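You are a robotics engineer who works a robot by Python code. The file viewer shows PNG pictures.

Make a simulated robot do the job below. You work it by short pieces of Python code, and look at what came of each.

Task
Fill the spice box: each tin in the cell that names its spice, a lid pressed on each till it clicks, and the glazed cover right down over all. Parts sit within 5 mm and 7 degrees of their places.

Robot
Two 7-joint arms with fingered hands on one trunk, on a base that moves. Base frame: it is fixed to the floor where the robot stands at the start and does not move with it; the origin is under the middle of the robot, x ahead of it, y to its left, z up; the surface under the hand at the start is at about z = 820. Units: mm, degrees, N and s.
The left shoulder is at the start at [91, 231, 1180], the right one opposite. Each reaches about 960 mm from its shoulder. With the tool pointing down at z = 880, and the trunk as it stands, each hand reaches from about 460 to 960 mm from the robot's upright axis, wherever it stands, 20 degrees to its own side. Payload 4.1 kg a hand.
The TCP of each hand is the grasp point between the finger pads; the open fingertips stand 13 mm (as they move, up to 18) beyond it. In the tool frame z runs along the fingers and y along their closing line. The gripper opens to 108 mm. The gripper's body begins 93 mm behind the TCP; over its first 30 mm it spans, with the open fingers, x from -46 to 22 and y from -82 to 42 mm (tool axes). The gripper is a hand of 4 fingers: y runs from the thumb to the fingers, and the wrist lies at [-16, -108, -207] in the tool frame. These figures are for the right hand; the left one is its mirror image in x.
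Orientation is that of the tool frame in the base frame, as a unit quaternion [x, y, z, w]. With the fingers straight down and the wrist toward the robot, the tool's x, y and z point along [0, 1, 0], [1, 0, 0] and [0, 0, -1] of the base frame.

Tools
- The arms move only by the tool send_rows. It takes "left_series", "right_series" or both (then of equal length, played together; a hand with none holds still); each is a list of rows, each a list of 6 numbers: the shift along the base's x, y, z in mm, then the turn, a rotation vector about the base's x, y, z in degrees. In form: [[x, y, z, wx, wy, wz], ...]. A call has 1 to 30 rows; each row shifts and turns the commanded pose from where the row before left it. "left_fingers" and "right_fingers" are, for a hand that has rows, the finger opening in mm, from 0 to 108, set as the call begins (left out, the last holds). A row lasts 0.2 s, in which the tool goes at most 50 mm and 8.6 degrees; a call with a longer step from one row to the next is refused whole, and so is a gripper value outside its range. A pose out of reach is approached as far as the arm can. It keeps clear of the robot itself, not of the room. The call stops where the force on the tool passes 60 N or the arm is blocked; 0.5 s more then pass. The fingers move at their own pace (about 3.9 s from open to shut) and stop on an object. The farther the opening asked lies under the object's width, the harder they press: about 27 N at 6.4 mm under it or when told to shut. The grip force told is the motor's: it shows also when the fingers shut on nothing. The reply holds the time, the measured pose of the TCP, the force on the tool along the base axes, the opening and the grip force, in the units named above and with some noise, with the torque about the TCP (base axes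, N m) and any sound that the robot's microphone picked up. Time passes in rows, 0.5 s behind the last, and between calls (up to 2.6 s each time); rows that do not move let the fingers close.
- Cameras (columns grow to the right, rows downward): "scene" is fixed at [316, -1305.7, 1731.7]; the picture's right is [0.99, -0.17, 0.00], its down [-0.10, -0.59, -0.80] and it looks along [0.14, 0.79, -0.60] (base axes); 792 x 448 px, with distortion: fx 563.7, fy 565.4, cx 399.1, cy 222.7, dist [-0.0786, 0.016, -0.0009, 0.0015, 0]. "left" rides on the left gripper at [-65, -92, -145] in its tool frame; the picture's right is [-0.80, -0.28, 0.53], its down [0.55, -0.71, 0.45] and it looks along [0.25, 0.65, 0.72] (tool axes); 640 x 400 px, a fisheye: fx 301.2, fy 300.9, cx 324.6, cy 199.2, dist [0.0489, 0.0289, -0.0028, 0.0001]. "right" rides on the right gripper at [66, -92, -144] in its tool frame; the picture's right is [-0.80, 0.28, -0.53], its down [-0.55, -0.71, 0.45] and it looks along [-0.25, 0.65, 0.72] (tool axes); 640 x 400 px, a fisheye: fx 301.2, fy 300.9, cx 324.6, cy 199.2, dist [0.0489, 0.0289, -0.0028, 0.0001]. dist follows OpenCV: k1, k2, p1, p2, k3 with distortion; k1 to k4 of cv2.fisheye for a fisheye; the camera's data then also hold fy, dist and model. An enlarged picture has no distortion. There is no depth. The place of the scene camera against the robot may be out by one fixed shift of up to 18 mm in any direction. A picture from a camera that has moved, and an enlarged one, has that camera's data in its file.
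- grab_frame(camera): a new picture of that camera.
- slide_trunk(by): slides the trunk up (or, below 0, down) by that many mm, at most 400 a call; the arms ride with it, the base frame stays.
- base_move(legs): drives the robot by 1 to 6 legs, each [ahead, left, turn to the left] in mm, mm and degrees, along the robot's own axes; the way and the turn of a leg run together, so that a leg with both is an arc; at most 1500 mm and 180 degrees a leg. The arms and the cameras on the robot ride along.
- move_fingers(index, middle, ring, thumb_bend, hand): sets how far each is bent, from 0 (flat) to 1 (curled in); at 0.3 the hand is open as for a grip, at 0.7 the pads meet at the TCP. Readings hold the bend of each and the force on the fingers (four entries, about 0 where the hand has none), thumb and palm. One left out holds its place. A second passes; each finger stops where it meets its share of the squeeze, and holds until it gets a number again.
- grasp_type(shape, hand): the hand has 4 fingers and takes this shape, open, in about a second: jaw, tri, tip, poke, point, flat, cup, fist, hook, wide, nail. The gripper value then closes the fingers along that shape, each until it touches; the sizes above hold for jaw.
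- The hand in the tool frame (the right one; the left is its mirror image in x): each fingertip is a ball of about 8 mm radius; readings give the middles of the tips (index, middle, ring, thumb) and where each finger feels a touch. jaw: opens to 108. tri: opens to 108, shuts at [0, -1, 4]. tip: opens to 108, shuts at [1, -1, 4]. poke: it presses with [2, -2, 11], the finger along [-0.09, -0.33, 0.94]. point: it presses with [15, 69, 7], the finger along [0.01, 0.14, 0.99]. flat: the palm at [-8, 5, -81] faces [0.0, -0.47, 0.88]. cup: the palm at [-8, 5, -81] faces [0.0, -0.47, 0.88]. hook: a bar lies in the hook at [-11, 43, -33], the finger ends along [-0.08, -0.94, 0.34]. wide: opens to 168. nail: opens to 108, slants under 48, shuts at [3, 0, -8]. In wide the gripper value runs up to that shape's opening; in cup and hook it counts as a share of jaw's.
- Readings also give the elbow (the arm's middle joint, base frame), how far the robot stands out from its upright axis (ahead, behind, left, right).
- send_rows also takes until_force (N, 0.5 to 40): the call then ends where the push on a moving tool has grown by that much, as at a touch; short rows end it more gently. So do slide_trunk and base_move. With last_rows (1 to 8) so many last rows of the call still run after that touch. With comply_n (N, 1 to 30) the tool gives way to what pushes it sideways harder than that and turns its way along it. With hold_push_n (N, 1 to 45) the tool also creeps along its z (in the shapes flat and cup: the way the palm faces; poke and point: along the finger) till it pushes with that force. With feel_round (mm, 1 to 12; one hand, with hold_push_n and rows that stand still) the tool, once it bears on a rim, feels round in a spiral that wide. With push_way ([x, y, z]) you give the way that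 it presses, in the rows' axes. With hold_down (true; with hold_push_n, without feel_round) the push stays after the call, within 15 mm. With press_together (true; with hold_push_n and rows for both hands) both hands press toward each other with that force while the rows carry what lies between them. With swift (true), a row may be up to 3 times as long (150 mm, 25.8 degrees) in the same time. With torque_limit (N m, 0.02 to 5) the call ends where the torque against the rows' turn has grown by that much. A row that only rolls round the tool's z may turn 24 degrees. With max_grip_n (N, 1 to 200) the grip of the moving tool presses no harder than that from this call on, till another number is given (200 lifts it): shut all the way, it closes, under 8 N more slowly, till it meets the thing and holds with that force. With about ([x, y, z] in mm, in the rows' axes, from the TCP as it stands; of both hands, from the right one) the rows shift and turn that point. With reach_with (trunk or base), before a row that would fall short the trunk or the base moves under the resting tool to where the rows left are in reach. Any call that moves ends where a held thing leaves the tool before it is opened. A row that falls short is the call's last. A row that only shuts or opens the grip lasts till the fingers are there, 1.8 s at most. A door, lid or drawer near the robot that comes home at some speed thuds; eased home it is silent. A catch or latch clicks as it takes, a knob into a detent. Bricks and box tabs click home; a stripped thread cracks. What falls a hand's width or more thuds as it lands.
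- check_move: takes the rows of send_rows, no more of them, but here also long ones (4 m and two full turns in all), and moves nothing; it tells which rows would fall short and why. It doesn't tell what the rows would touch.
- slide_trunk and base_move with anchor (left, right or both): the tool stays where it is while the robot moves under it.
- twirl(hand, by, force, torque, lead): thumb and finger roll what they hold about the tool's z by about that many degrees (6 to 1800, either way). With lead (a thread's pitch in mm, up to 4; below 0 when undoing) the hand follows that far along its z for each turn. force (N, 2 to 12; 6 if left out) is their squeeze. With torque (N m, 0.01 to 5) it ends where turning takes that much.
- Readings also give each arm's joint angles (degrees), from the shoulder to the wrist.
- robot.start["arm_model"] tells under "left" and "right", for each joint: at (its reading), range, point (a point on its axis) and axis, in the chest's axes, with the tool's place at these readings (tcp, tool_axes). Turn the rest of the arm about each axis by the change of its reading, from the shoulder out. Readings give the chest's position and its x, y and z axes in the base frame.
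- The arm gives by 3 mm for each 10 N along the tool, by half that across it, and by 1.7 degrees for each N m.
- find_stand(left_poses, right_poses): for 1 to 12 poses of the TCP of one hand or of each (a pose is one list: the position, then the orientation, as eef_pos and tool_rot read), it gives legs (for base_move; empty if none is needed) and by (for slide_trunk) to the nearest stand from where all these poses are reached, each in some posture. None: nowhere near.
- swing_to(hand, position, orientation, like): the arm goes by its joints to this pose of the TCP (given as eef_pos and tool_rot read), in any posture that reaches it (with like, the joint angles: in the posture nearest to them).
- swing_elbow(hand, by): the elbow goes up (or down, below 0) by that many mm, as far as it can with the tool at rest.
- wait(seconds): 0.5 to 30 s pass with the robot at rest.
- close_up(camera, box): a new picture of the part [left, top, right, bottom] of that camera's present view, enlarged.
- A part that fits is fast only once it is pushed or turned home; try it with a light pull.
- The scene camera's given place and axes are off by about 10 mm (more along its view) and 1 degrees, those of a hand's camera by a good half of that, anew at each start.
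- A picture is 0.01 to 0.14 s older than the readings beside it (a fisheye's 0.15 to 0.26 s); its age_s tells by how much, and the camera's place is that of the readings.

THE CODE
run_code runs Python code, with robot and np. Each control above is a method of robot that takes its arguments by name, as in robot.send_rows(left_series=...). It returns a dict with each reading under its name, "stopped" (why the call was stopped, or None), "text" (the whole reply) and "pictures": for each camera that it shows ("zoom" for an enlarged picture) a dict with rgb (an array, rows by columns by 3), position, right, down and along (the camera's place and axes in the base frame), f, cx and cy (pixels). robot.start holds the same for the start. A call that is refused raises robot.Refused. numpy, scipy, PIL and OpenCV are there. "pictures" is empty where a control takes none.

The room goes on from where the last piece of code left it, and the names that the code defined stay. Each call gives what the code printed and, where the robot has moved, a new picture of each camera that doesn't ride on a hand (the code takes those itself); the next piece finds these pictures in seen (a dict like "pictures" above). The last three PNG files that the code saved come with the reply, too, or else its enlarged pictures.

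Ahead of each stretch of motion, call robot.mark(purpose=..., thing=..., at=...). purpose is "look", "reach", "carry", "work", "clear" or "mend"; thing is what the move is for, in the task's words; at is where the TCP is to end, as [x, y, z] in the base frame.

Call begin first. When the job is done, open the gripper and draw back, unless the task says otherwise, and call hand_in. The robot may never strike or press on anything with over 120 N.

Request:
begin()

```text
The code runs in /workdir/runs/start0.
time: 0.0
left_eef_pos: [670.1, -63.6, 1145.8]
left_tool_rot: [0.707, 0.707, 0.0, -0.001]
left_force: [-0.5, -0.4, -0.4]
left_ft_torque: [0.01, 0.0, 0.01]
left_gripper_width: 108.0
left_finger_force: 0.0
left_shape: jaw
left_bend: [0.3, 0.3, 0.3, 0.3]
left_finger forces: [0.0, 0.0, 0.0, 0.1, 0.0, 0.0]
left_fingertips: [[-9.1, 61.3, 3.9], [10.8, 62.0, 4.3], [27.7, 61.8, -0.9], [6.6, -60.7, 1.9]]
left_joint angles: [108.7, 33.2, -73.6, 74.0, -103.2, 83.5, -115.1]
left_elbow: [444.4, 263.7, 1326.0]
right_eef_pos: [404.5, -539.3, 1083.6]
right_tool_rot: [0.706, 0.708, 0.0, -0.001]
right_force: [0.9, 0.1, 0.3]
right_ft_torque: [0.01, 0.01, 0.05]
right_gripper_width: 107.8
right_finger_force: 0.0
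right_shape: jaw
right_bend: [0.3, 0.3, 0.3, 0.3]
right_finger forces: [0.0, 0.0, 0.1, 0.0, 0.0, 0.1]
right_fingertips: [[8.6, 61.0, 4.6], [-10.2, 61.6, 3.2], [-29.2, 61.5, -0.5], [-7.0, -61.2, 1.6]]
right_joint angles: [-20.3, 76.6, 52.8, 132.0, 85.3, -89.5, 26.8]
right_elbow: [18.2, -619.5, 1093.2]
trunk travel left (down, up): [-659.0, 281.0]
robot x, y, heading: [-1.3, -2.0, -0.3]
stands out: [751.0, 289.0, 331.0, 689.0]
chest position: [3.5, -3.4, 1153.3]
chest axes: [[1.0, 0.0, -0.0032], [0.0, 1.0, 0.0022], [0.0032, -0.0022, 1.0]]
at 0 s; pictures: scene
```

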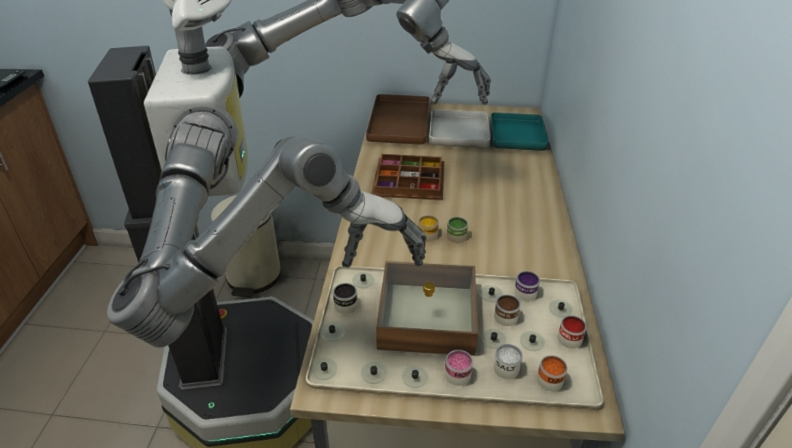

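```python
print(robot.start.keys())
s=robot.start['pictures']['scene']
print({k:v for k,v in s.items() if k!='rgb'})
print(robot.start['arm_model'])
from PIL import Image
def sv(p,name):
    Image.fromarray(p['rgb']).save(name)
z1=robot.close_up(camera='scene',box=[355,135,475,215]); print(z1['text']); z1=z1['pictures']['zoom']; sv(z1,'a.png')
z2=robot.close_up(camera='scene',box=[300,240,470,410])['pictures']['zoom']; sv(z2,'b.png')
z3=robot.close_up(camera='scene',box=[440,250,610,410])['pictures']['zoom']; sv(z3,'c.png')
print({k:v for k,v in z1.items() if k!='rgb'}, z1['rgb'].shape)
```

```text
dict_keys(['stopped', 'text', 'time', 'left_eef_pos', 'left_tool_rot', 'left_force', 'left_ft_torque', 'left_gripper_width', 'left_finger_force', 'left_shape', 'left_bend', 'left_finger forces', 'left_fingertips', 'left_joint angles', 'left_elbow', 'right_eef_pos', 'right_tool_rot', 'right_force', 'right_ft_torque', 'right_gripper_width', 'right_finger_force', 'right_shape', 'right_bend', 'right_finger forces', 'right_fingertips', 'right_joint angles', 'right_elbow', 'trunk travel left (down, up)', 'robot x, y, heading', 'stands out', 'chest position', 'chest axes', 'pictures', 'arm_model'])
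{'position': array([  316. , -1305.7,  1731.7]), 'right': array([ 0.9853, -0.1706,  0.    ]), 'down': array([-0.1025, -0.5922, -0.7992]), 'along': array([ 0.1363,  0.7875, -0.601 ]), 'f': 563.7, 'cx': 399.1, 'cy': 222.7, 'fy': 565.4, 'dist': array([-0.0786,  0.016 , -0.0009,  0.0015,  0.    ]), 'model': 'radial', 'age_s': 0.048}
{'left': {'at': [108.69, 33.23, -73.63, 74.02, -103.21, 83.45, -115.12], 'range': [[-66.0, 170.0], [-23.0, 147.0], [-147.0, 147.0], [2.0, 144.0], [-164.0, 164.0], [-115.0, 115.0], [-172.0, 172.0]], 'point': [[66.3, 168.2, 0.1], [86.8, 233.4, 27.5], [191.2, 253.3, 71.0], [440.0, 268.8, 174.5], [508.9, 187.7, 203.1], [552.8, -41.9, 205.2], [586.1, -42.0, 161.4]], 'axis': [[0.0009, -0.956, -0.2934], [-0.3234, -0.2779, 0.9045], [-0.9092, -0.1738, -0.3784], [0.3842, 0.0004, -0.9232], [-0.4046, 0.8989, -0.168], [0.7201, 0.4265, 0.5473], [-0.6061, 0.0027, 0.7954]], 'slides': [False, False, False, False, False, False, False], 'tcp': [662.1, -58.8, -1.1], 'tool_axes': [[0.0, 1.0, -0.0034], [1.0, 0.0, 0.0054], [0.0054, -0.0034, -1.0]]}, 'right': {'at': [-20.35, 76.64, 52.78, 131.95, 85.31, -89.46, 26.82], 'range': [[-66.0, 170.0], [-23.0, 147.0], [-147.0, 147.0], [2.0, 144.0], [-164.0, 164.0], [-115.0, 115.0], [-172.0, 172.0]], 'point': [[66.3, -163.1, 0.9], [58.7, -236.3, 2.3], [38.5, -347.0, -20.6], [16.7, -613.5, -57.0], [105.1, -593.7, 5.8], [289.1, -550.2, 143.2], [322.4, -550.3, 99.4]], 'axis': [[-0.001, -0.9547, 0.2976], [-0.9386, 0.1035, 0.329], [-0.1761, -0.964, -0.1991], [-0.5681, -0.0657, 0.8203], [0.7156, 0.4529, 0.5318], [0.3587, -0.8915, 0.2766], [0.6061, -0.0029, -0.7954]], 'slides': [False, False, False, False, False, False, False], 'tcp': [398.4, -534.7, -63.2], 'tool_axes': [[0.0002, 1.0, -0.0035], [1.0, -0.0002, 0.0053], [0.0053, -0.0035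, -1.0]]}}
5.60 times; it has an f, cx and cy of its own
{'position': array([  316. , -1305.7,  1731.7]), 'right': array([ 0.9853, -0.1706,  0.    ]), 'down': array([-0.1025, -0.5922, -0.7992]), 'along': array([ 0.1363,  0.7875, -0.601 ]), 'f': 3154.2, 'cx': 306.9, 'cy': 490.2, 'age_s': 0.048} (447, 792, 3)
at 0 s; pictures: a.png, b.png, c.png
```

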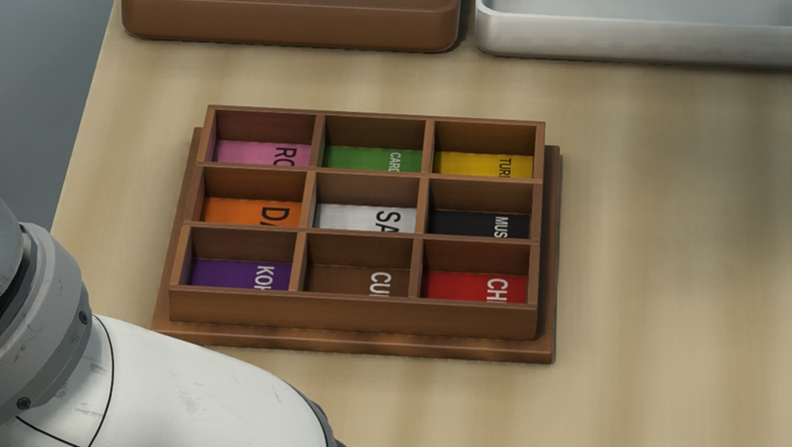

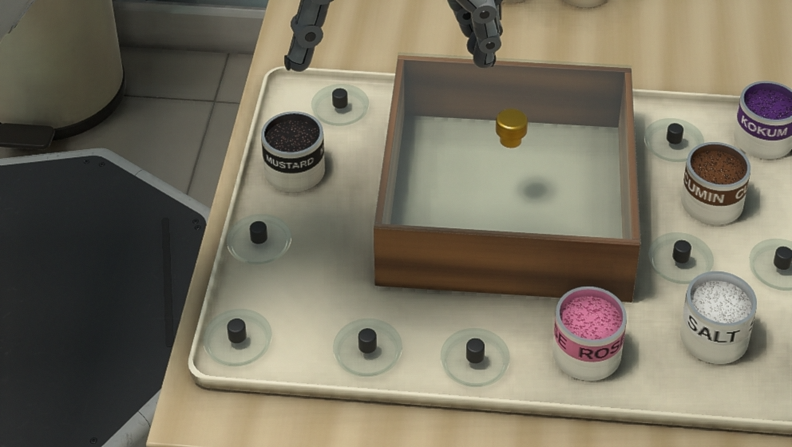

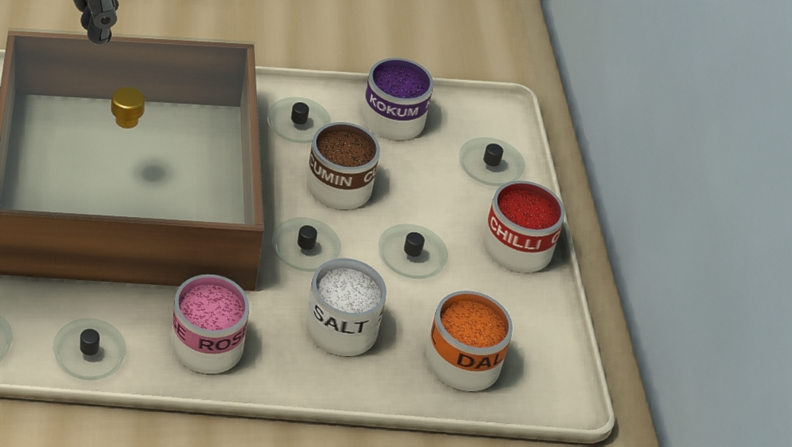

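```python
L0=robot.grab_frame(camera='left')['pictures']['left']; sv(L0,'a.png')
R0=robot.grab_frame(camera='right')['pictures']['right']; sv(R0,'b.png')
z4=robot.close_up(camera='scene',box=[400,195,490,260])['pictures']['zoom']; sv(z4,'c.png')
for p in (L0,R0,z4): print({k:v for k,v in p.items() if k!='rgb'})
```

```text
{'position': array([ 578. , -128.8, 1291.6]), 'right': array([-0.2827, -0.7972, -0.5334]), 'down': array([-0.7063,  0.5494, -0.4465]), 'along': array([ 0.6491,  0.2505, -0.7183]), 'f': 301.2, 'cx': 324.6, 'cy': 199.2, 'fy': 300.9, 'dist': array([ 0.0489,  0.0289, -0.0028,  0.0001]), 'model': 'fisheye', 'age_s': 0.209}
{'position': array([ 314.7, -475.1, 1229.4]), 'right': array([ 0.2819, -0.7988,  0.5313]), 'down': array([-0.7069, -0.5474, -0.448 ]), 'along': array([ 0.6487, -0.2493, -0.7191]), 'f': 301.2, 'cx': 324.6, 'cy': 199.2, 'fy': 300.9, 'dist': array([ 0.0489,  0.0289, -0.0028,  0.0001]), 'model': 'fisheye', 'age_s': 0.211}
{'position': array([  316. , -1305.7,  1731.7]), 'right': array([ 0.9853, -0.1706,  0.    ]), 'down': array([-0.1025, -0.5922, -0.7992]), 'along': array([ 0.1363,  0.7875, -0.601 ]), 'f': 3883.4, 'cx': 79.3, 'cy': 190.1, 'age_s': 0.048}
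at 0 s; pictures: a.png, b.png, c.png
```

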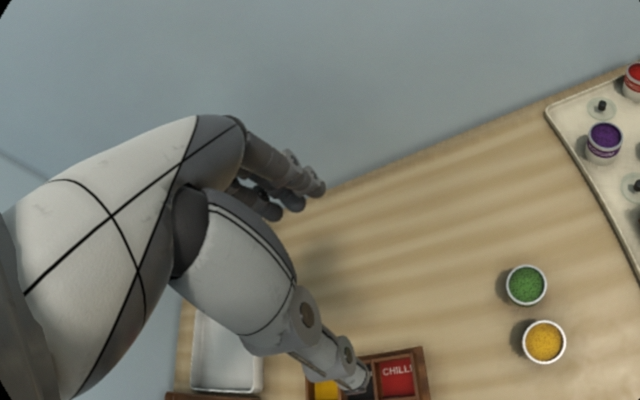

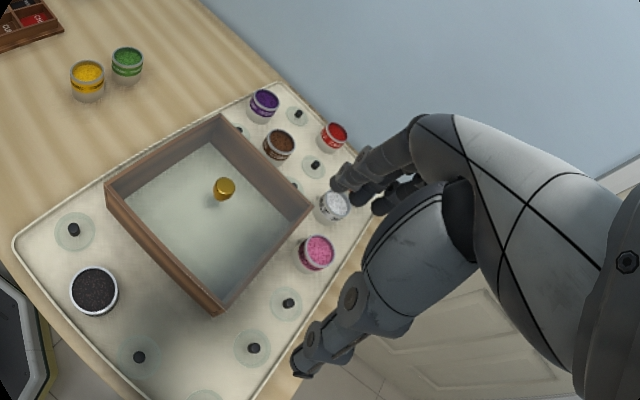

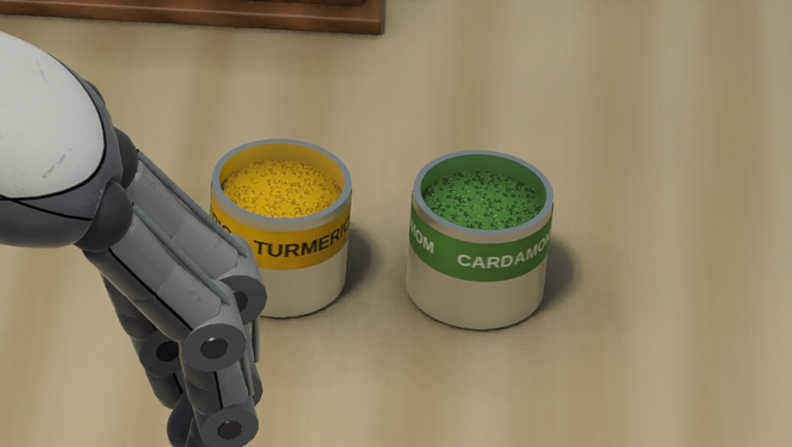

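```python
import cv2
from scipy.spatial.transform import Rotation as Rot
from scipy.optimize import least_squares
np.set_printoptions(precision=2,suppress=True,linewidth=160)
def Rcam(p):
    M=np.array([p['right'],p['down'],p['along']],float).T
    u,s,vt=np.linalg.svd(M); return u@vt
def Kmat(p): return np.array([[p['f'],0,p['cx']],[0,p.get('fy',p['f']),p['cy']],[0,0,1.]])
def ray(p,uv):
    uv=np.array(uv,float).reshape(-1,1,2)
    m=p.get('model')
    if m=='fisheye': n=cv2.fisheye.undistortPoints(uv,Kmat(p),np.array(p['dist'],float))
    elif m=='radial': n=cv2.undistortPoints(uv,Kmat(p),np.array(p['dist'],float))
    else: n=cv2.undistortPoints(uv,Kmat(p),None)
    n=n.reshape(-1,2); d=np.c_[n,np.ones(len(n))]@Rcam(p).T
    return d/np.linalg.norm(d,axis=1,keepdims=True)
def proj(p,X):
    X=np.array(X,float).reshape(-1,3); c=(X-p['position'])@Rcam(p)
    m=p.get('model'); K=Kmat(p)
    if m=='fisheye':
        r=np.hypot(c[:,0],c[:,1]); th=np.arctan2(r,c[:,2]); k=p['dist']
        td=th*(1+k[0]*th**2+k[1]*th**4+k[2]*th**6+k[3]*th**8)
        x=c[:,0]/np.maximum(r,1e-9)*td; y=c[:,1]/np.maximum(r,1e-9)*td
    else:
        x=c[:,0]/c[:,2]; y=c[:,1]/c[:,2]
        if m=='radial':
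            k1,k2,p1,p2,k3=p['dist']; r2=x*x+y*y; f=1+k1*r2+k2*r2**2+k3*r2**3
            x,y=x*f+2*p1*x*y+p2*(r2+2*x*x), y*f+p1*(r2+2*y*y)+2*p2*x*y
    return np.c_[K[0,0]*x+K[0,2],K[1,1]*y+K[1,2]]
def onz(p,uv,z):
    d=ray(p,uv); o=np.array(p['position'],float)
    return o+d*((z-o[2])/d[:,2])[:,None]
def tri(obs):
    A=np.zeros((3,3));b=np.zeros(3)
    for p,uv in obs:
        d=ray(p,uv)[0];M=np.eye(3)-np.outer(d,d);A+=M;b+=M@np.array(p['position'],float)
    X=np.linalg.solve(A,b)
    e=[np.linalg.norm(np.cross(X-p['position'],ray(p,uv)[0])) for p,uv in obs]
    return X,np.array(e)
def zoom(cam,box,name=None):
    p=robot.close_up(camera=cam,box=[int(b) for b in box])['pictures']['zoom']
    if name: sv(p,name)
    return p
S0=robot.start['pictures']['scene']
zl1=zoom('left',[470,250,610,380],'a.png')
zr1=zoom('right',[40,30,170,115],'b.png')
zl2=zoom('left',[295,325,440,400],'c.png')
print(tri([(z4,(281,181)),(L0,(544,341)),(R0,(87,74))]))
print(tri([(z4,(482,192)),(L0,(526,285)),(R0,(127,60))]))
```

```text
(array([ 578.52, -175.05,  866.42]), array([9.42, 9.  , 1.55]))
(array([ 650.88, -192.97,  863.95]), array([9.48, 8.89, 2.33]))
at 0 s; pictures: a.png, b.png, c.png
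```

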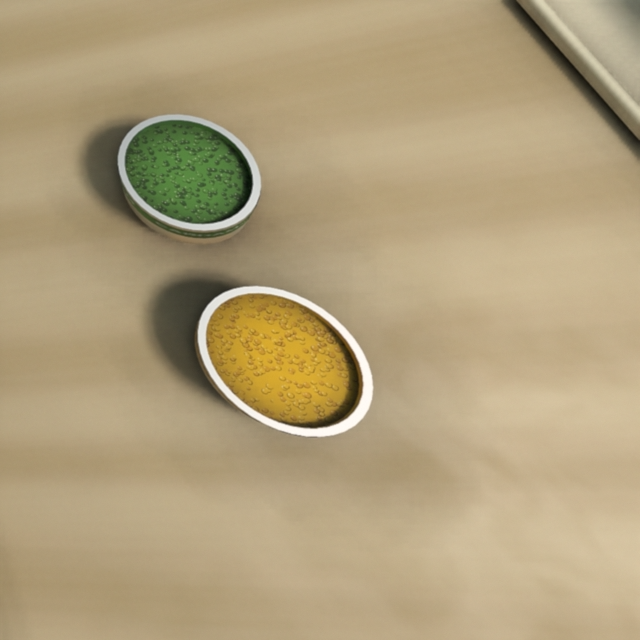

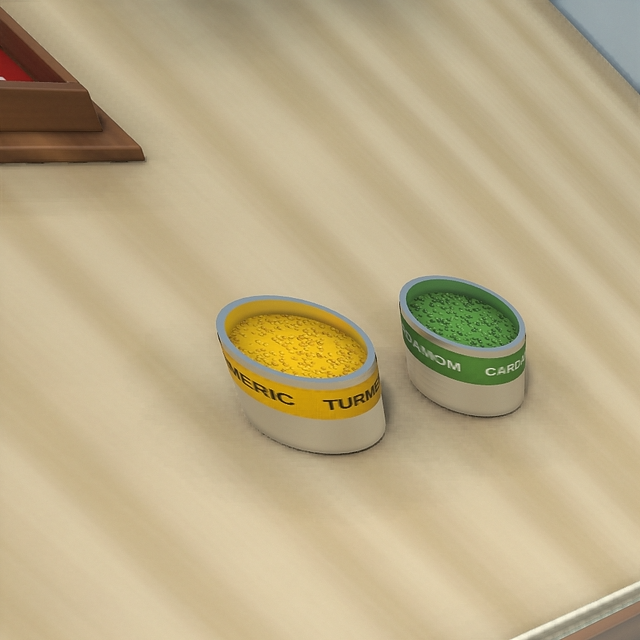

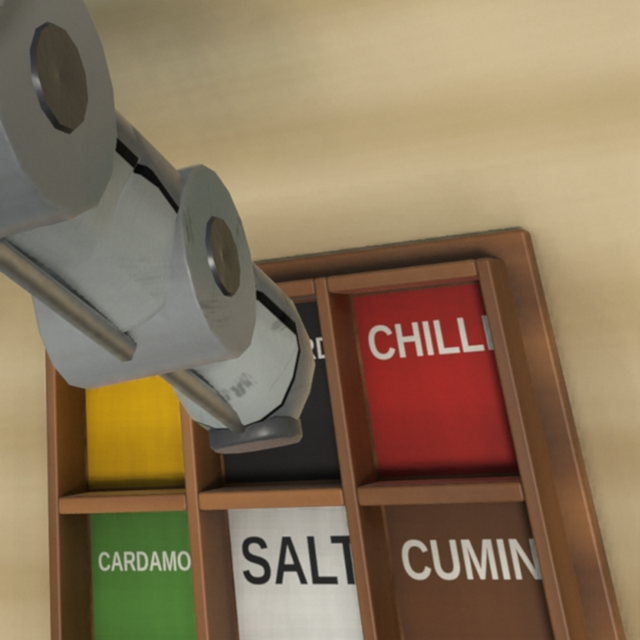

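```python
sb=zoom('scene',[365,145,455,205],'a.png'); print({k:v for k,v in sb.items() if k in('f','cx','cy')})
sc=zoom('scene',[368,255,488,358],'b.png'); print({k:v for k,v in sc.items() if k in('f','cx','cy')})
rc=zoom('right',[95,100,325,325],'c.png'); print({k:v for k,v in rc.items() if k!='rgb'})
```

```text
{'f': 4205.7, 'cx': 314.7, 'cy': 578.7}
{'f': 2433.6, 'cx': 270.4, 'cy': -139.3}
{'position': array([ 314.7, -475.1, 1229.4]), 'right': array([ 0.28, -0.8 ,  0.53]), 'down': array([-0.71, -0.55, -0.45]), 'along': array([ 0.65, -0.25, -0.72]), 'f': 665.7, 'cx': 639.0, 'cy': 279.8, 'age_s': 0.211}
at 0 s; pictures: a.png, b.png, c.png
```

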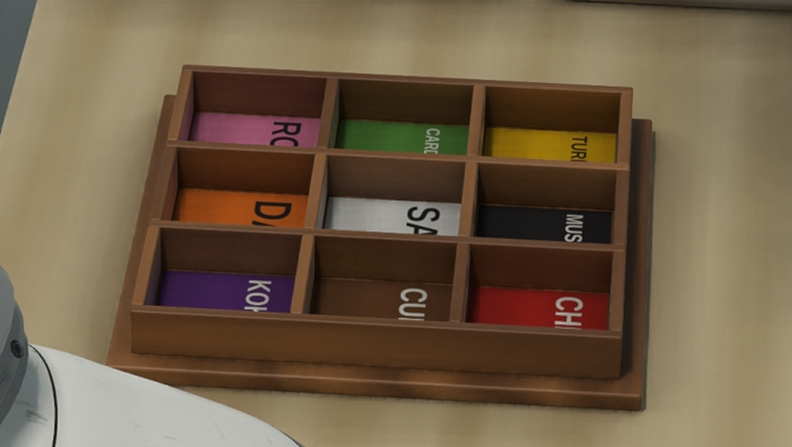

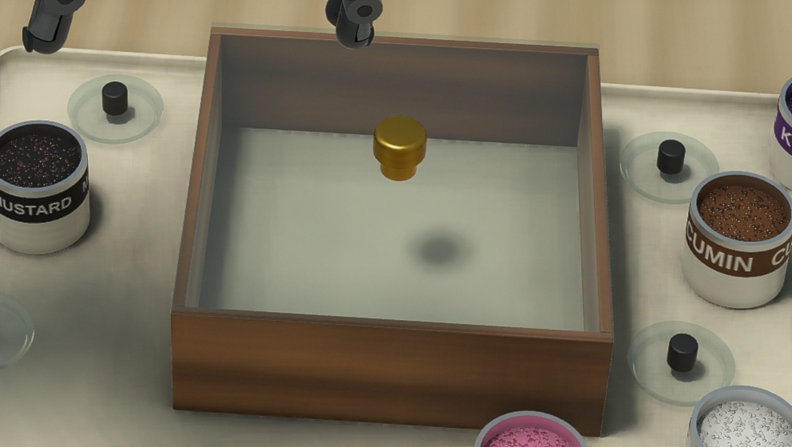

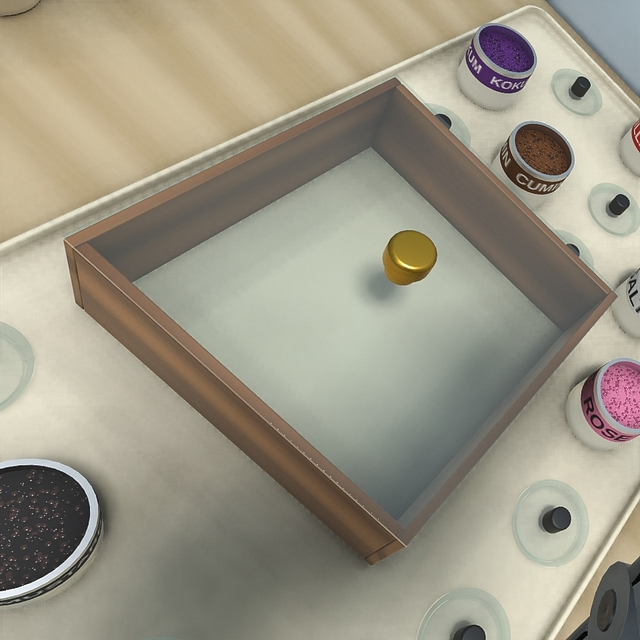

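```python
l3=zoom('left',[535,55,640,215],'a.png')
r3=zoom('right',[235,75,365,205],'b.png')
r4=zoom('right',[0,0,90,90],'c.png')
s3=zoom('scene',[475,262,595,352])
for p in (l3,r3,r4): print({k:v for k,v in p.items() if k in('f','cx','cy','position')})
```

```text
{'position': array([ 578. , -128.8, 1291.6]), 'f': 784.9, 'cx': -632.4, 'cy': 581.3}
{'position': array([ 314.7, -475.1, 1229.4]), 'f': 1377.4, 'cx': 443.2, 'cy': 612.8}
{'position': array([ 314.7, -475.1, 1229.4]), 'f': 378.7, 'cx': 811.9, 'cy': 811.9}
at 0 s; pictures: a.png, b.png, c.png
```

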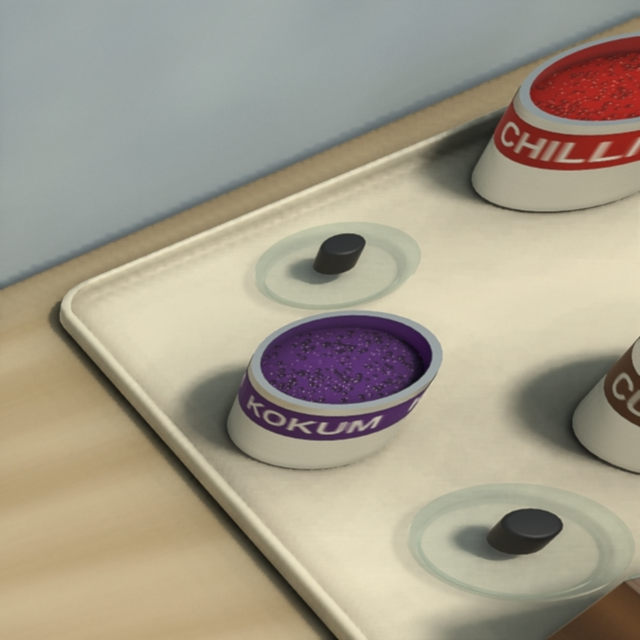

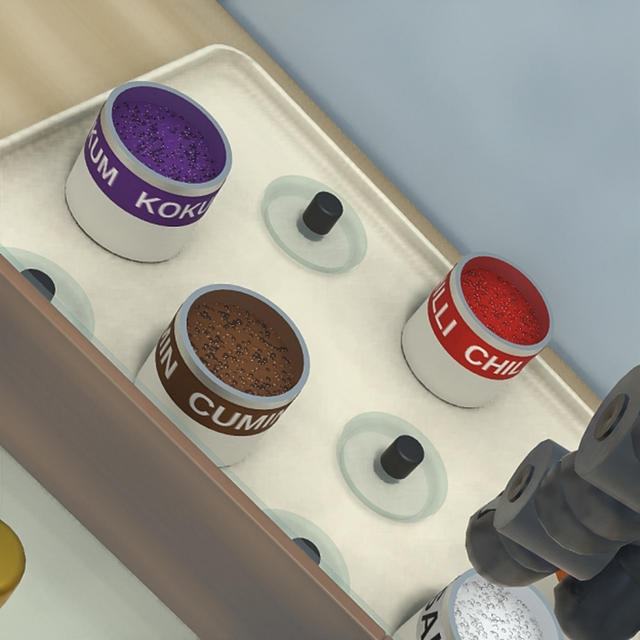

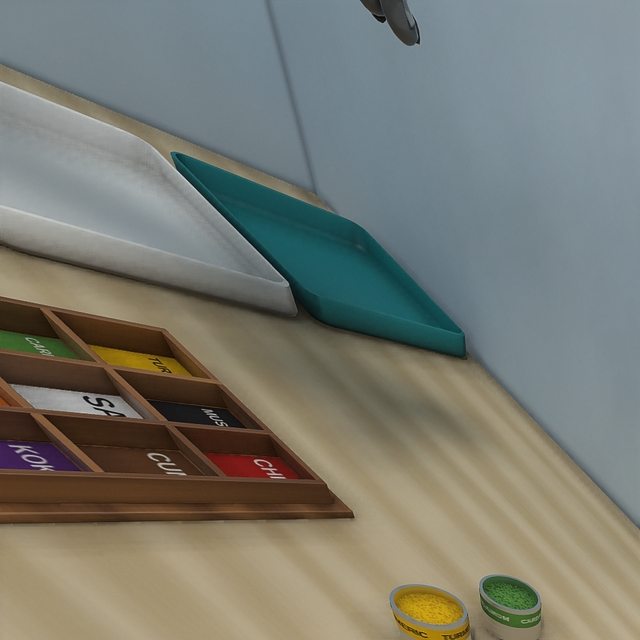

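```python
st=robot.start
pose0={h:(np.array(st[h+'_eef_pos']),Rot.from_quat(st[h+'_tool_rot']).as_matrix()) for h in('left','right')}
def corr(p,c):
    # c: shift (camera axes, mm) and rotation (camera axes, deg)
    q=dict(p);R=Rcam(p);q['position']=np.array(p['position'],float)+R@c[:3]
    R2=R@Rot.from_rotvec(np.radians(c[3:6])).as_matrix()
    q['right'],q['down'],q['along']=R2.T
    return q
obs={
'turmeric':[('s',z4,(281,181)),('l',zl1,(285,361)),('r',zr1,(297,337))],
'cardamom':[('s',z4,(482,192)),('l',zl1,(189,172)),('r',zr1,(463,314))],
'kokum':[('s',z3,(400,80)),('l',l3,(345,357)),('r',r3,(166,133))],
'cumin':[('s',z3,(345,146)),('r',r3,(244,343))],
'chilli':[('s',z3,(528,206)),('r',r3,(501,300))],
'rose':[('s',z3,(212,302)),('r',R0,(318,250))],
'mustard':[('s',z2,(293,134)),('r',R0,(93,290))],
'k1':[('s',z3,(493,149)),('l',l3,(343,242)),('r',r3,(327,203))],
'k2':[('s',z3,(414,238)),('r',r3,(408,449))],
'k3':[('s',z3,(301,108)),('l',l3,(532,523))],
'k4':[('s',z2,(475,344)),('r',rc,(559,518))],
'c1':[('s',sc,(212,25)),('r',rc,(64,238))],
'c2':[('s',sc,(599,45)),('r',rc,(396,77))],
'c3':[('s',sc,(613,334)),('r',rc,(616,293))],
'c4':[('s',sc,(171,308)),('r',rc,(407,546))],
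'ck':[('s',sc,(400,133)),('r',rc,(412,249))],
'b2':[('s',sb,(633,87)),('r',r4,(163,329))],
'b3':[('s',sb,(622,331)),('r',r4,(326,481)),('l',zl2,(498,257))],
'bp3':[('s',sb,(643,395)),('r',r4,(353,511)),('l',zl2,(527,229))],
}
names=list(obs)
X0=np.array([tri([(p,uv) for _,p,uv in obs[n]])[0] for n in names])
def res(v):
    C={'s':v[0:6],'l':v[6:12],'r':v[12:18]};X=v[18:].reshape(-1,3);r=[]
    for n,x in zip(names,X):
        for c,p,uv in obs[n]:
            q=corr(p,C[c]);d=ray(q,uv)[0]
            r+=list(np.cross(x-q['position'],d)/0.7)
    r+=list(v[0:3]/12)+list(v[3:6]/1)+list(v[6:9]/4)+list(v[9:12]/.5)+list(v[12:15]/4)+list(v[15:18]/.5)
    D=dict(zip(names,X))
    for g in (['turmeric','cardamom'],['kokum','cumin','chilli','rose','mustard'],['k1','k2','k3','k4'],['c1','c2','c3','c4'],['b2','b3']):
        z=np.array([D[k][2] for k in g]);r+=list((z-z.mean())/0.3)
    return np.array(r)
o=least_squares(res,np.r_[np.zeros(18),X0.ravel()])
print(o.cost,o.x[:18].reshape(3,6))
CAL={'scene':o.x[0:6].copy(),'left':o.x[6:12].copy(),'right':o.x[12:18].copy()}
P=dict(zip(names,o.x[18:].reshape(-1,3)))
for n in names: print(n,P[n])
cov=np.linalg.inv(o.jac.T@o.jac);print(np.sqrt(np.diag(cov))[:24])
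q=corr(sb,CAL['scene']);zt=P['b3'][2]
B=onz(q,[(183,65),(633,87),(622,331),(131,306)],zt);print(B,[np.linalg.norm(B[i]-B[i-1]) for i in range(4)])
C=np.array([P[k] for k in('c1','c2','c3','c4')]);print([np.linalg.norm(C[i]-C[i-1]) for i in range(4)])
```

```text
19.347696035160826 [[-13.71  -8.61   6.11  -0.09  -0.06  -0.64]
 [  1.32  -2.69   3.88  -0.39  -0.49  -0.34]
 [  0.1    0.96  -3.21  -0.32  -0.24  -0.11]]
turmeric [ 572.75 -172.79  873.19]
cardamom [ 644.48 -191.18  873.11]
kokum [ 749.8  -421.68  875.27]
cumin [ 681.23 -487.77  875.21]
chilli [ 796.47 -568.82  875.11]
rose [ 540.12 -618.48  874.95]
mustard [ 340.21 -397.29  875.11]
k1 [ 808.32 -485.93  850.65]
k2 [ 712.5  -565.64  850.69]
k3 [ 669.57 -416.25  850.58]
k4 [ 454.89 -615.23  850.67]
c1 [ 438.47 -338.39  899.91]
c2 [ 633.41 -385.8   899.88]
c3 [ 586.52 -577.8   899.83]
c4 [ 391.19 -532.22  900.02]
ck [ 512.85 -458.13  923.92]
b2 [683.07 160.24 859.53]
b3 [639.97 -16.37 859.73]
bp3 [647.46 -24.68 836.25]
[6.02 5.68 9.86 0.22 0.26 0.23 3.51 3.29 3.22 0.35 0.41 0.31 3.15 3.34 2.97 0.24 0.24 0.24 3.71 3.92 5.09 4.02 3.89 5.09]
[[504.36 205.02 859.73]
 [684.   159.89 859.73]
 [639.8  -15.36 859.73]
 [459.97  29.31 859.73]] [np.float64(181.23091709029282), np.float64(185.22028358246803), np.float64(180.73093654797842), np.float64(185.2932399632127)]
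[np.float64(199.5095606457583), np.float64(200.62110826249227), np.float64(197.64714923662382), np.float64(200.5732153829125)]
at 0 s; pictures: none, as the robot has not moved
```

```python
def cs(p): return corr(p,CAL['scene'])
q=cs(z4)
a=onz(q,[(210,181),(352,183),(281,139),(281,224),(219,181),(343,183)],873.2);print(a,np.linalg.norm(a[0]-a[1]),np.linalg.norm(a[2]-a[3]),np.linalg.norm(a[4]-a[5]))
def circ(c,r,n=72):
    t=np.linspace(0,2*np.pi,n,endpoint=False);return np.c_[c[0]+r*np.cos(t),c[1]+r*np.sin(t),np.full(n,c[2])]
for h in (42,44,46,48): print(h,proj(q,circ(P['cardamom']-[0,0,h],25.7))[:,1].max())
q=cs(sb)
a=onz(q,[(193,72),(329,78),(339,78),(475,85),(486,86),(622,92)],859.7);print(np.linalg.norm(np.diff(a,axis=0),axis=1))
a=onz(q,[(131,306),(143,306),(292,313),(304,314),(451,322),(463,322),(610,330),(622,331)],859.7);print(np.linalg.norm(np.diff(a,axis=0),axis=1))
for z in (840,836,832): print(z,proj(q,[[*B[3,:2],z],[*B[2,:2],z]]))
for z in (830,826,822): print(z,proj(q,[[*P['bp3'][:2],z]]))
q=cs(sc)
for z in (834,830,826): print(z,proj(q,[[*P['c4'][:2],z],[*P['c3'][:2],z]]))
s5=zoom('scene',[355,355,435,395],'a.png')
r5=zoom('right',[45,200,105,260],'b.png')
s6=zoom('scene',[330,190,450,280],'c.png')
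```

```text
[[ 546.31 -169.49  873.2 ]
 [ 597.99 -178.7   873.2 ]
 [ 577.64 -147.76  873.2 ]
 [ 566.94 -199.09  873.2 ]
 [ 549.6  -170.    873.2 ]
 [ 594.7  -178.2   873.2 ]] 52.4959174979876 52.4274310136707 45.83724257006146
42 324.1546515463899
44 328.35328401097377
46 332.5448900439851
48 336.7294872688279
[56.04  4.1  55.88  4.54 55.6 ]
[ 4.53 56.46  4.57 55.51  4.52 55.26  4.51]
840 [[131.94 349.4 ]
 [619.27 374.51]]
836 [[132.12 358.12]
 [618.73 383.25]]
832 [[132.31 366.81]
 [618.18 391.96]]
830 [[643.14 408.41]]
826 [[642.56 417.11]]
822 [[641.98 425.77]]
834 [[173.68 405.3 ]
 [598.71 429.39]]
830 [[173.82 410.89]
 [597.95 434.98]]
826 [[173.95 416.46]
 [597.2  440.54]]
at 0 s; pictures: a.png, b.png, c.png
```

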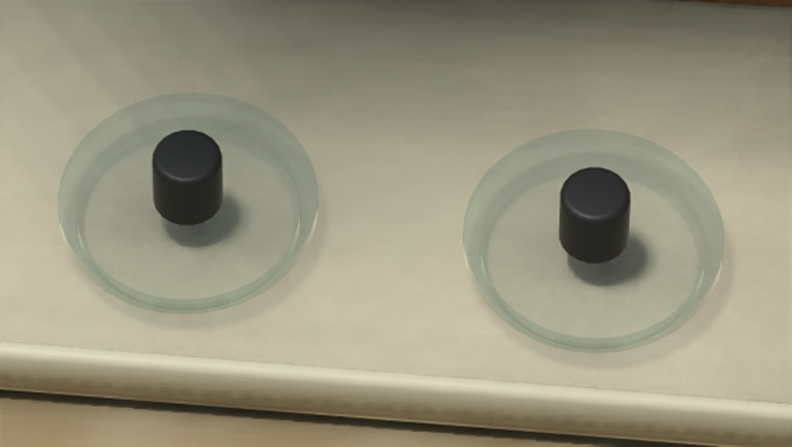

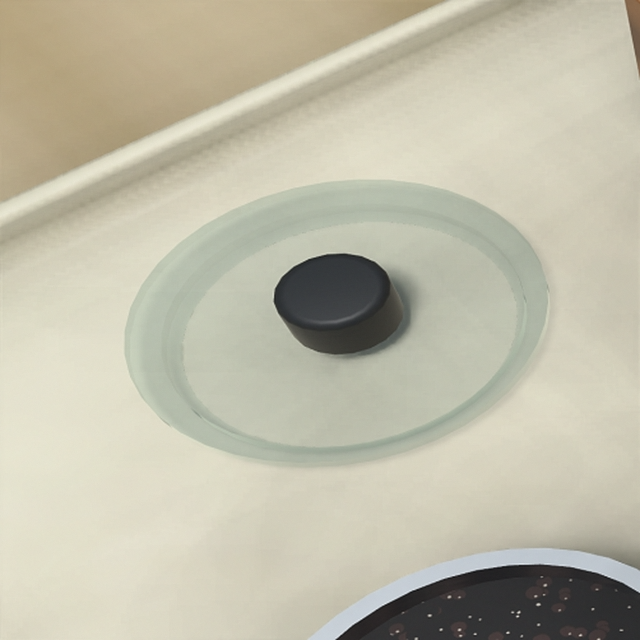

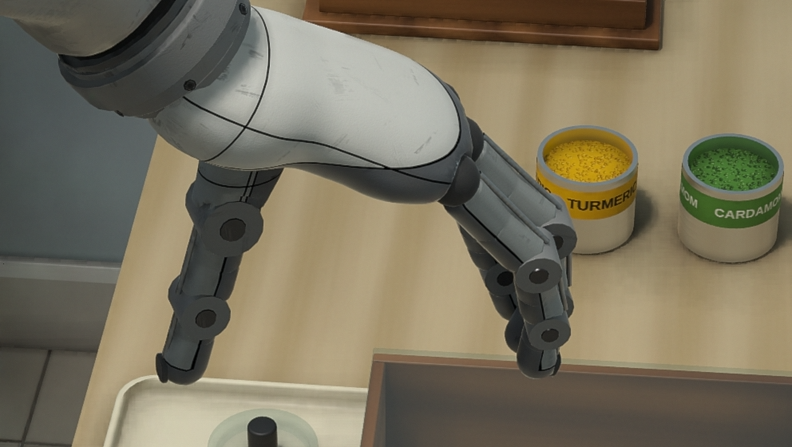

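```python
def tips(r,h):
    R=Rot.from_quat(r[h+'_tool_rot']).as_matrix();return np.array(r[h+'_eef_pos'])+np.array(r[h+'_fingertips'])@R.T
def draw(p,polys=(),pts=(),name='a.png',col=(255,0,255),balls=()):
    im=np.ascontiguousarray(p['rgb'].copy())
    for L in polys:
        uv=proj(p,L);cv2.polylines(im,[np.round(uv*16).astype(np.int32)],True,col,1,cv2.LINE_AA,4)
    for X in pts:
        u=proj(p,X)[0];cv2.drawMarker(im,(int(round(u[0])),int(round(u[1]))),(0,255,255),cv2.MARKER_CROSS,9,1)
    for X in balls:
        d=X-p['position'];d/=np.linalg.norm(d);a=np.cross(d,[0,0,1.]);a/=np.linalg.norm(a);b=np.cross(d,a)
        t=np.linspace(0,6.283,40);uv=proj(p,X+8*(np.outer(np.cos(t),a)+np.outer(np.sin(t),b)))
        cv2.polylines(im,[np.round(uv*16).astype(np.int32)],True,(0,255,0),1,cv2.LINE_AA,4)
    if name: Image.fromarray(im).save(name)
    return im
draw(cs(s6),balls=tips(st,'right'),name='a.png')
s7=zoom('scene',[415,50,515,115]);draw(cs(s7),balls=tips(st,'left'),name='b.png')
r6=zoom('right',[230,140,470,390]);draw(corr(r6,CAL['right']),balls=tips(st,'right'),name='c.png')
g=robot.grab_frame(camera='right');print(g.keys());print(g['text'])
```

```text
dict_keys(['stopped', 'text', 'taken', 'pictures'])
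taken
at 0 s; pictures: a.png, b.png, c.png
```

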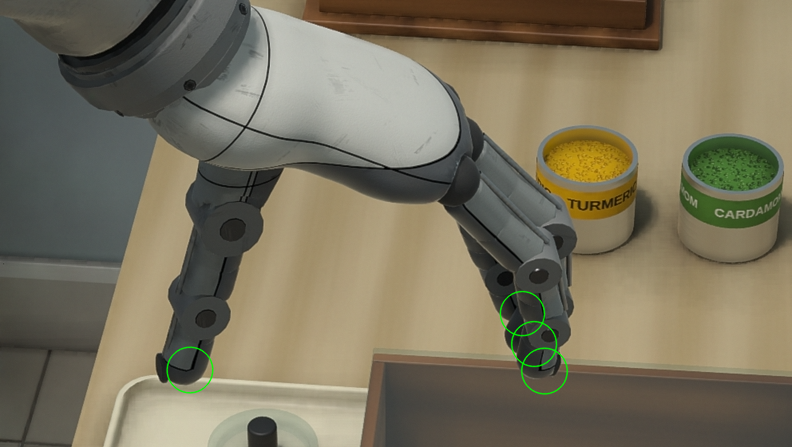

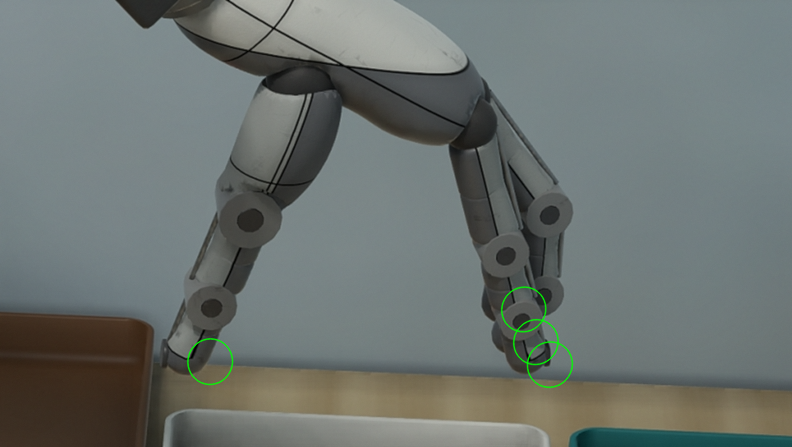

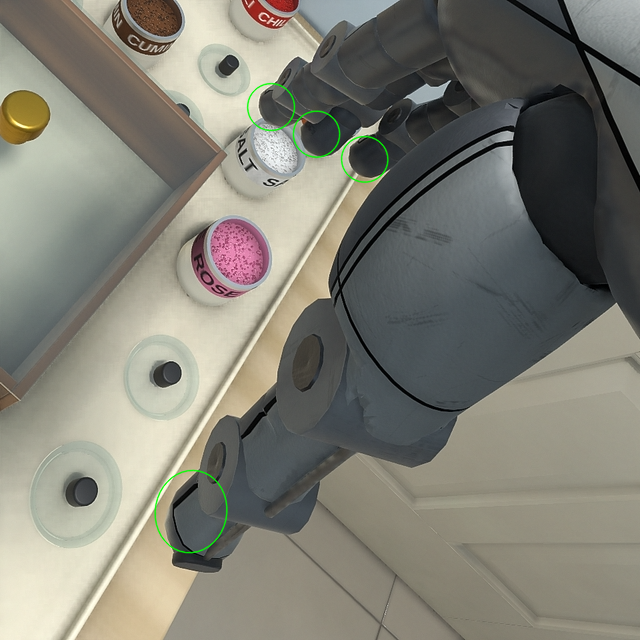

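```python
l6=zoom('left',[200,150,440,400]);draw(corr(l6,CAL['left']),balls=tips(st,'left'),name='a.png')
r7=zoom('right',[320,160,400,225]);draw(corr(r7,CAL['right']),balls=tips(st,'right'),name='b.png')
draw(corr(r4,CAL['right']),balls=tips(st,'left'),name='c.png')
```

```text
at 0 s; pictures: a.png, b.png, c.png
```

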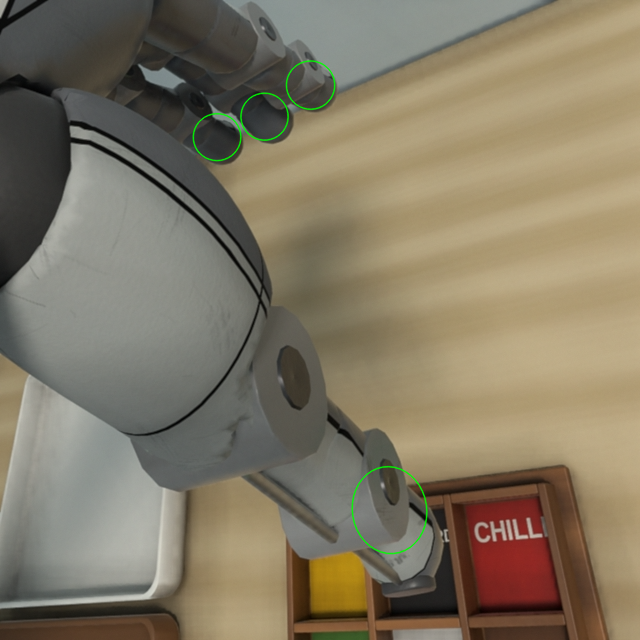

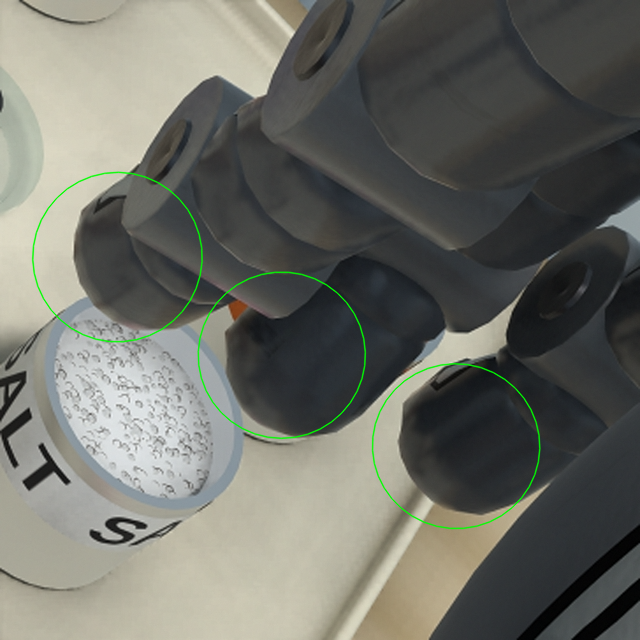

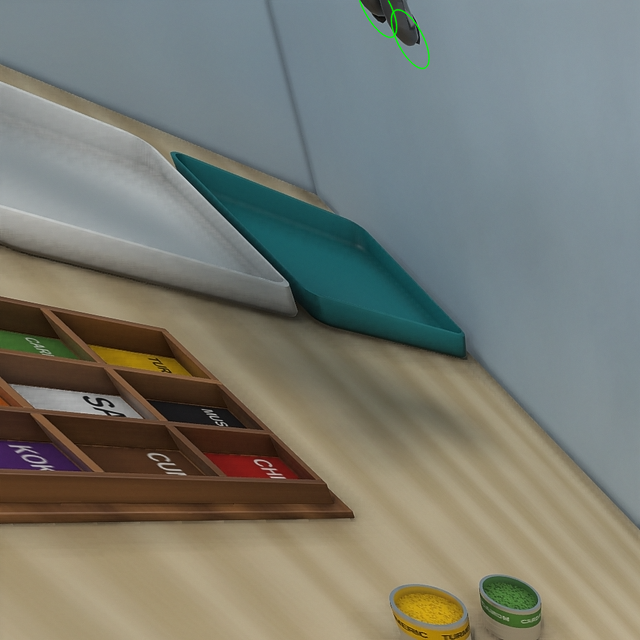

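```python
nomT=np.array([[9,61,4],[-10,62,4],[-28,62,0],[-7,-61,2.]])
TR=pose0['right'][0]+nomT@pose0['right'][1].T;TL=pose0['left'][0]+(nomT*[-1,1,1])@pose0['left'][1].T
known=[('s',s6,(187,362),TR[3]),('s',s6,(537,357),TR[2]),('s',s6,(526,333),TR[1]),('s',s7,(186,352),TL[3]),('s',s7,(529,351),TL[0]),
('r',r7,(148,256),TR[0]),('r',r7,(300,360),TR[1]),('r',r7,(473,440),TR[2]),('r',r6,(201,520),TR[3]),
('l',l6,(314,89),TL[0]),('l',l6,(270,121),TL[1]),('l',l6,(220,143),TL[2]),('l',l6,(408,543),TL[3]),('r',r4,(402,18),TL[0])]
def res2(v):
    r=list(res(v[:-1]));C={'s':v[0:6],'l':v[6:12],'r':v[12:18]}
    for c,p,uv,x in known:
        q=corr(p,C[c]);r+=list(np.cross(x+[0,0,v[-1]]-q['position'],ray(q,uv)[0])/1.0)
    r.append(v[-1]/2)
    return np.array(r)
o=least_squares(res2,np.r_[o.x[:18+3*len(names)],0])
print(o.cost,o.x[:18].reshape(3,6),o.x[-1]);print(res2(o.x)[-43:-1].reshape(-1,3))
CAL={'scene':o.x[0:6].copy(),'left':o.x[6:12].copy(),'right':o.x[12:18].copy()}
P=dict(zip(names,o.x[18:-1].reshape(-1,3)))
for n in names: print(n,P[n])
cov=np.linalg.inv(o.jac.T@o.jac);print(np.sqrt(np.diag(cov))[:24])
q=cs(sb);zt=P['b3'][2]
B=onz(q,[(183,65),(633,87),(622,331),(131,306)],zt);print(B,[np.linalg.norm(B[i]-B[i-1]) for i in range(4)])
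C=np.array([P[k] for k in('c1','c2','c3','c4')]);print([np.linalg.norm(C[i]-C[i-1]) for i in range(4)])
```

```text
27.93745609075937 [[-14.94  -8.85  -1.53  -0.24   0.19  -0.36]
 [ -1.79  -3.82  10.49  -0.12  -0.41  -0.08]
 [ -2.68  -1.01  -0.67  -0.66  -0.02   0.01]] 1.118089845180006
[[-0.53 -0.6  -0.72]
 [ 0.29 -0.21 -0.17]
 [ 0.25 -0.03  0.03]
 [ 0.    0.69  1.44]
 [ 0.89 -0.36 -0.1 ]
 [-0.28  0.18 -0.36]
 [ 0.24  0.59 -0.06]
 [ 0.12  0.17  0.02]
 [ 0.29  0.18 -0.03]
 [ 0.37 -0.61  0.13]
 [-0.04  0.32  0.12]
 [-0.01 -0.38 -0.25]
 [-0.55  0.63  0.23]
 [-0.02 -0.2  -1.02]]
turmeric [ 579.19 -169.49  865.06]
cardamom [ 651.65 -188.6   864.97]
kokum [ 756.58 -422.48  867.84]
cumin [ 686.99 -488.79  867.81]
chilli [ 803.03 -571.51  867.71]
rose [ 543.62 -620.1   867.6 ]
mustard [ 342.64 -394.9   867.72]
k1 [ 815.39 -487.88  842.95]
k2 [ 718.14 -567.81  843.03]
k3 [ 675.51 -416.52  842.88]
k4 [ 457.34 -616.34  843.06]
c1 [ 442.42 -336.08  892.88]
c2 [ 639.16 -385.38  892.83]
c3 [ 590.8  -579.17  892.83]
c4 [ 393.46 -531.76  893.03]
ck [ 517.05 -457.52  917.09]
b2 [692.9  166.62 850.16]
b3 [648.47 -11.11 850.38]
bp3 [655.97 -19.66 826.7 ]
[2.48 3.04 3.52 0.14 0.12 0.12 1.32 1.19 1.73 0.21 0.23 0.14 1.11 1.09 1.49 0.15 0.15 0.08 0.96 0.99 2.02 1.05 0.93 2.02]
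[[512.62 213.38 850.38]
 [693.97 166.24 850.38]
 [648.32  -9.99 850.38]
 [466.67  36.66 850.38]] [np.float64(182.59409295146773), np.float64(187.37484161430754), np.float64(182.04977693054965), np.float64(187.55279703383363)]
[np.float64(201.71855366698642), np.float64(202.83226226937478), np.float64(199.72800403416815), np.float64(202.9569817020347)]
at 0 s; pictures: none, as the robot has not moved
```

```python
TIN={k:P[k].copy() for k in('turmeric','cardamom','kokum','cumin','chilli','rose','mustard')}
TIN['salt']=onz(cs(z3),(348,286),867.7)[0];TIN['dal']=onz(cs(z3),(473,320),867.7)[0]
LID={'k1':P['k1'],'k2':P['k2'],'k3':P['k3'],'k4':P['k4'],'k5':onz(cs(z3),(308,231),843)[0],
'k6':onz(cs(z2),(367,334),843)[0],'k7':onz(cs(z2),(236,324),843)[0],'k8':onz(cs(z2),(258,226),843)[0],'k9':onz(cs(z2),(340,93),843)[0]}
for k,v in {**TIN,**LID}.items(): print(k,v)
print('table',onz(cs(S0),[(290,409),(364,140),(623,434),(541,106)],820))
def Rz(yaw): return Rot.from_euler('z',yaw,degrees=True)
Rdown=Rot.from_matrix(np.array([[0,1,0],[1,0,0],[0,0,-1.]]).T)
def ori(yaw): return Rz(yaw)*Rdown
def pose(p,yaw): return [float(x) for x in p]+[float(x) for x in ori(yaw).as_quat()]
BC=B.mean(0);BY=-14.5;PITCH=60.3
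def cell(i,j): return BC[:2]+Rz(BY).apply([(i-1)*PITCH,(j-1)*PITCH,0])[:2]
ps=[pose([*cell(2,2),868],30.5),pose([*cell(0,2),868],30.5),pose([*cell(2,2),940],30.5),pose([*TIN['chilli'][:2],860],0),pose([*TIN['dal'][:2],860],0),pose(LID['k1'],0),pose(LID['k7'],-20),pose(LID['k8'],-20),pose(LID['k9'],40),pose([*TIN['mustard'][:2],940],0),pose(LID['k3'],60),pose([*BC[:2],1000],BY)]
r=robot.find_stand(right_poses=ps);print(r['text'])
```

```text
turmeric [ 579.19 -169.49  865.06]
cardamom [ 651.65 -188.6   864.97]
kokum [ 756.58 -422.48  867.84]
cumin [ 686.99 -488.79  867.81]
chilli [ 803.03 -571.51  867.71]
rose [ 543.62 -620.1   867.6 ]
mustard [ 342.64 -394.9   867.72]
salt [ 643.89 -622.76  867.7 ]
dal [ 720.66 -666.04  867.7 ]
k1 [ 815.39 -487.88  842.95]
k2 [ 718.14 -567.81  843.03]
k3 [ 675.51 -416.52  842.88]
k4 [ 457.34 -616.34  843.06]
k5 [ 640.59 -547.63  843.  ]
k6 [ 378.7  -593.25  843.  ]
k7 [ 281.9  -567.66  843.  ]
k8 [ 305.82 -471.3   843.  ]
k9 [ 390.55 -323.92  843.  ]
table [[ 210.61 -646.44  820.  ]
 [ 475.06  363.96  820.  ]
 [ 811.43 -804.37  820.  ]
 [1162.74  522.38  820.  ]]
legs: [[75.0, 0.0, 0.0], [0.0, 0.0, 15.0]]
by: -100.0
at 0 s; pictures: scene
```

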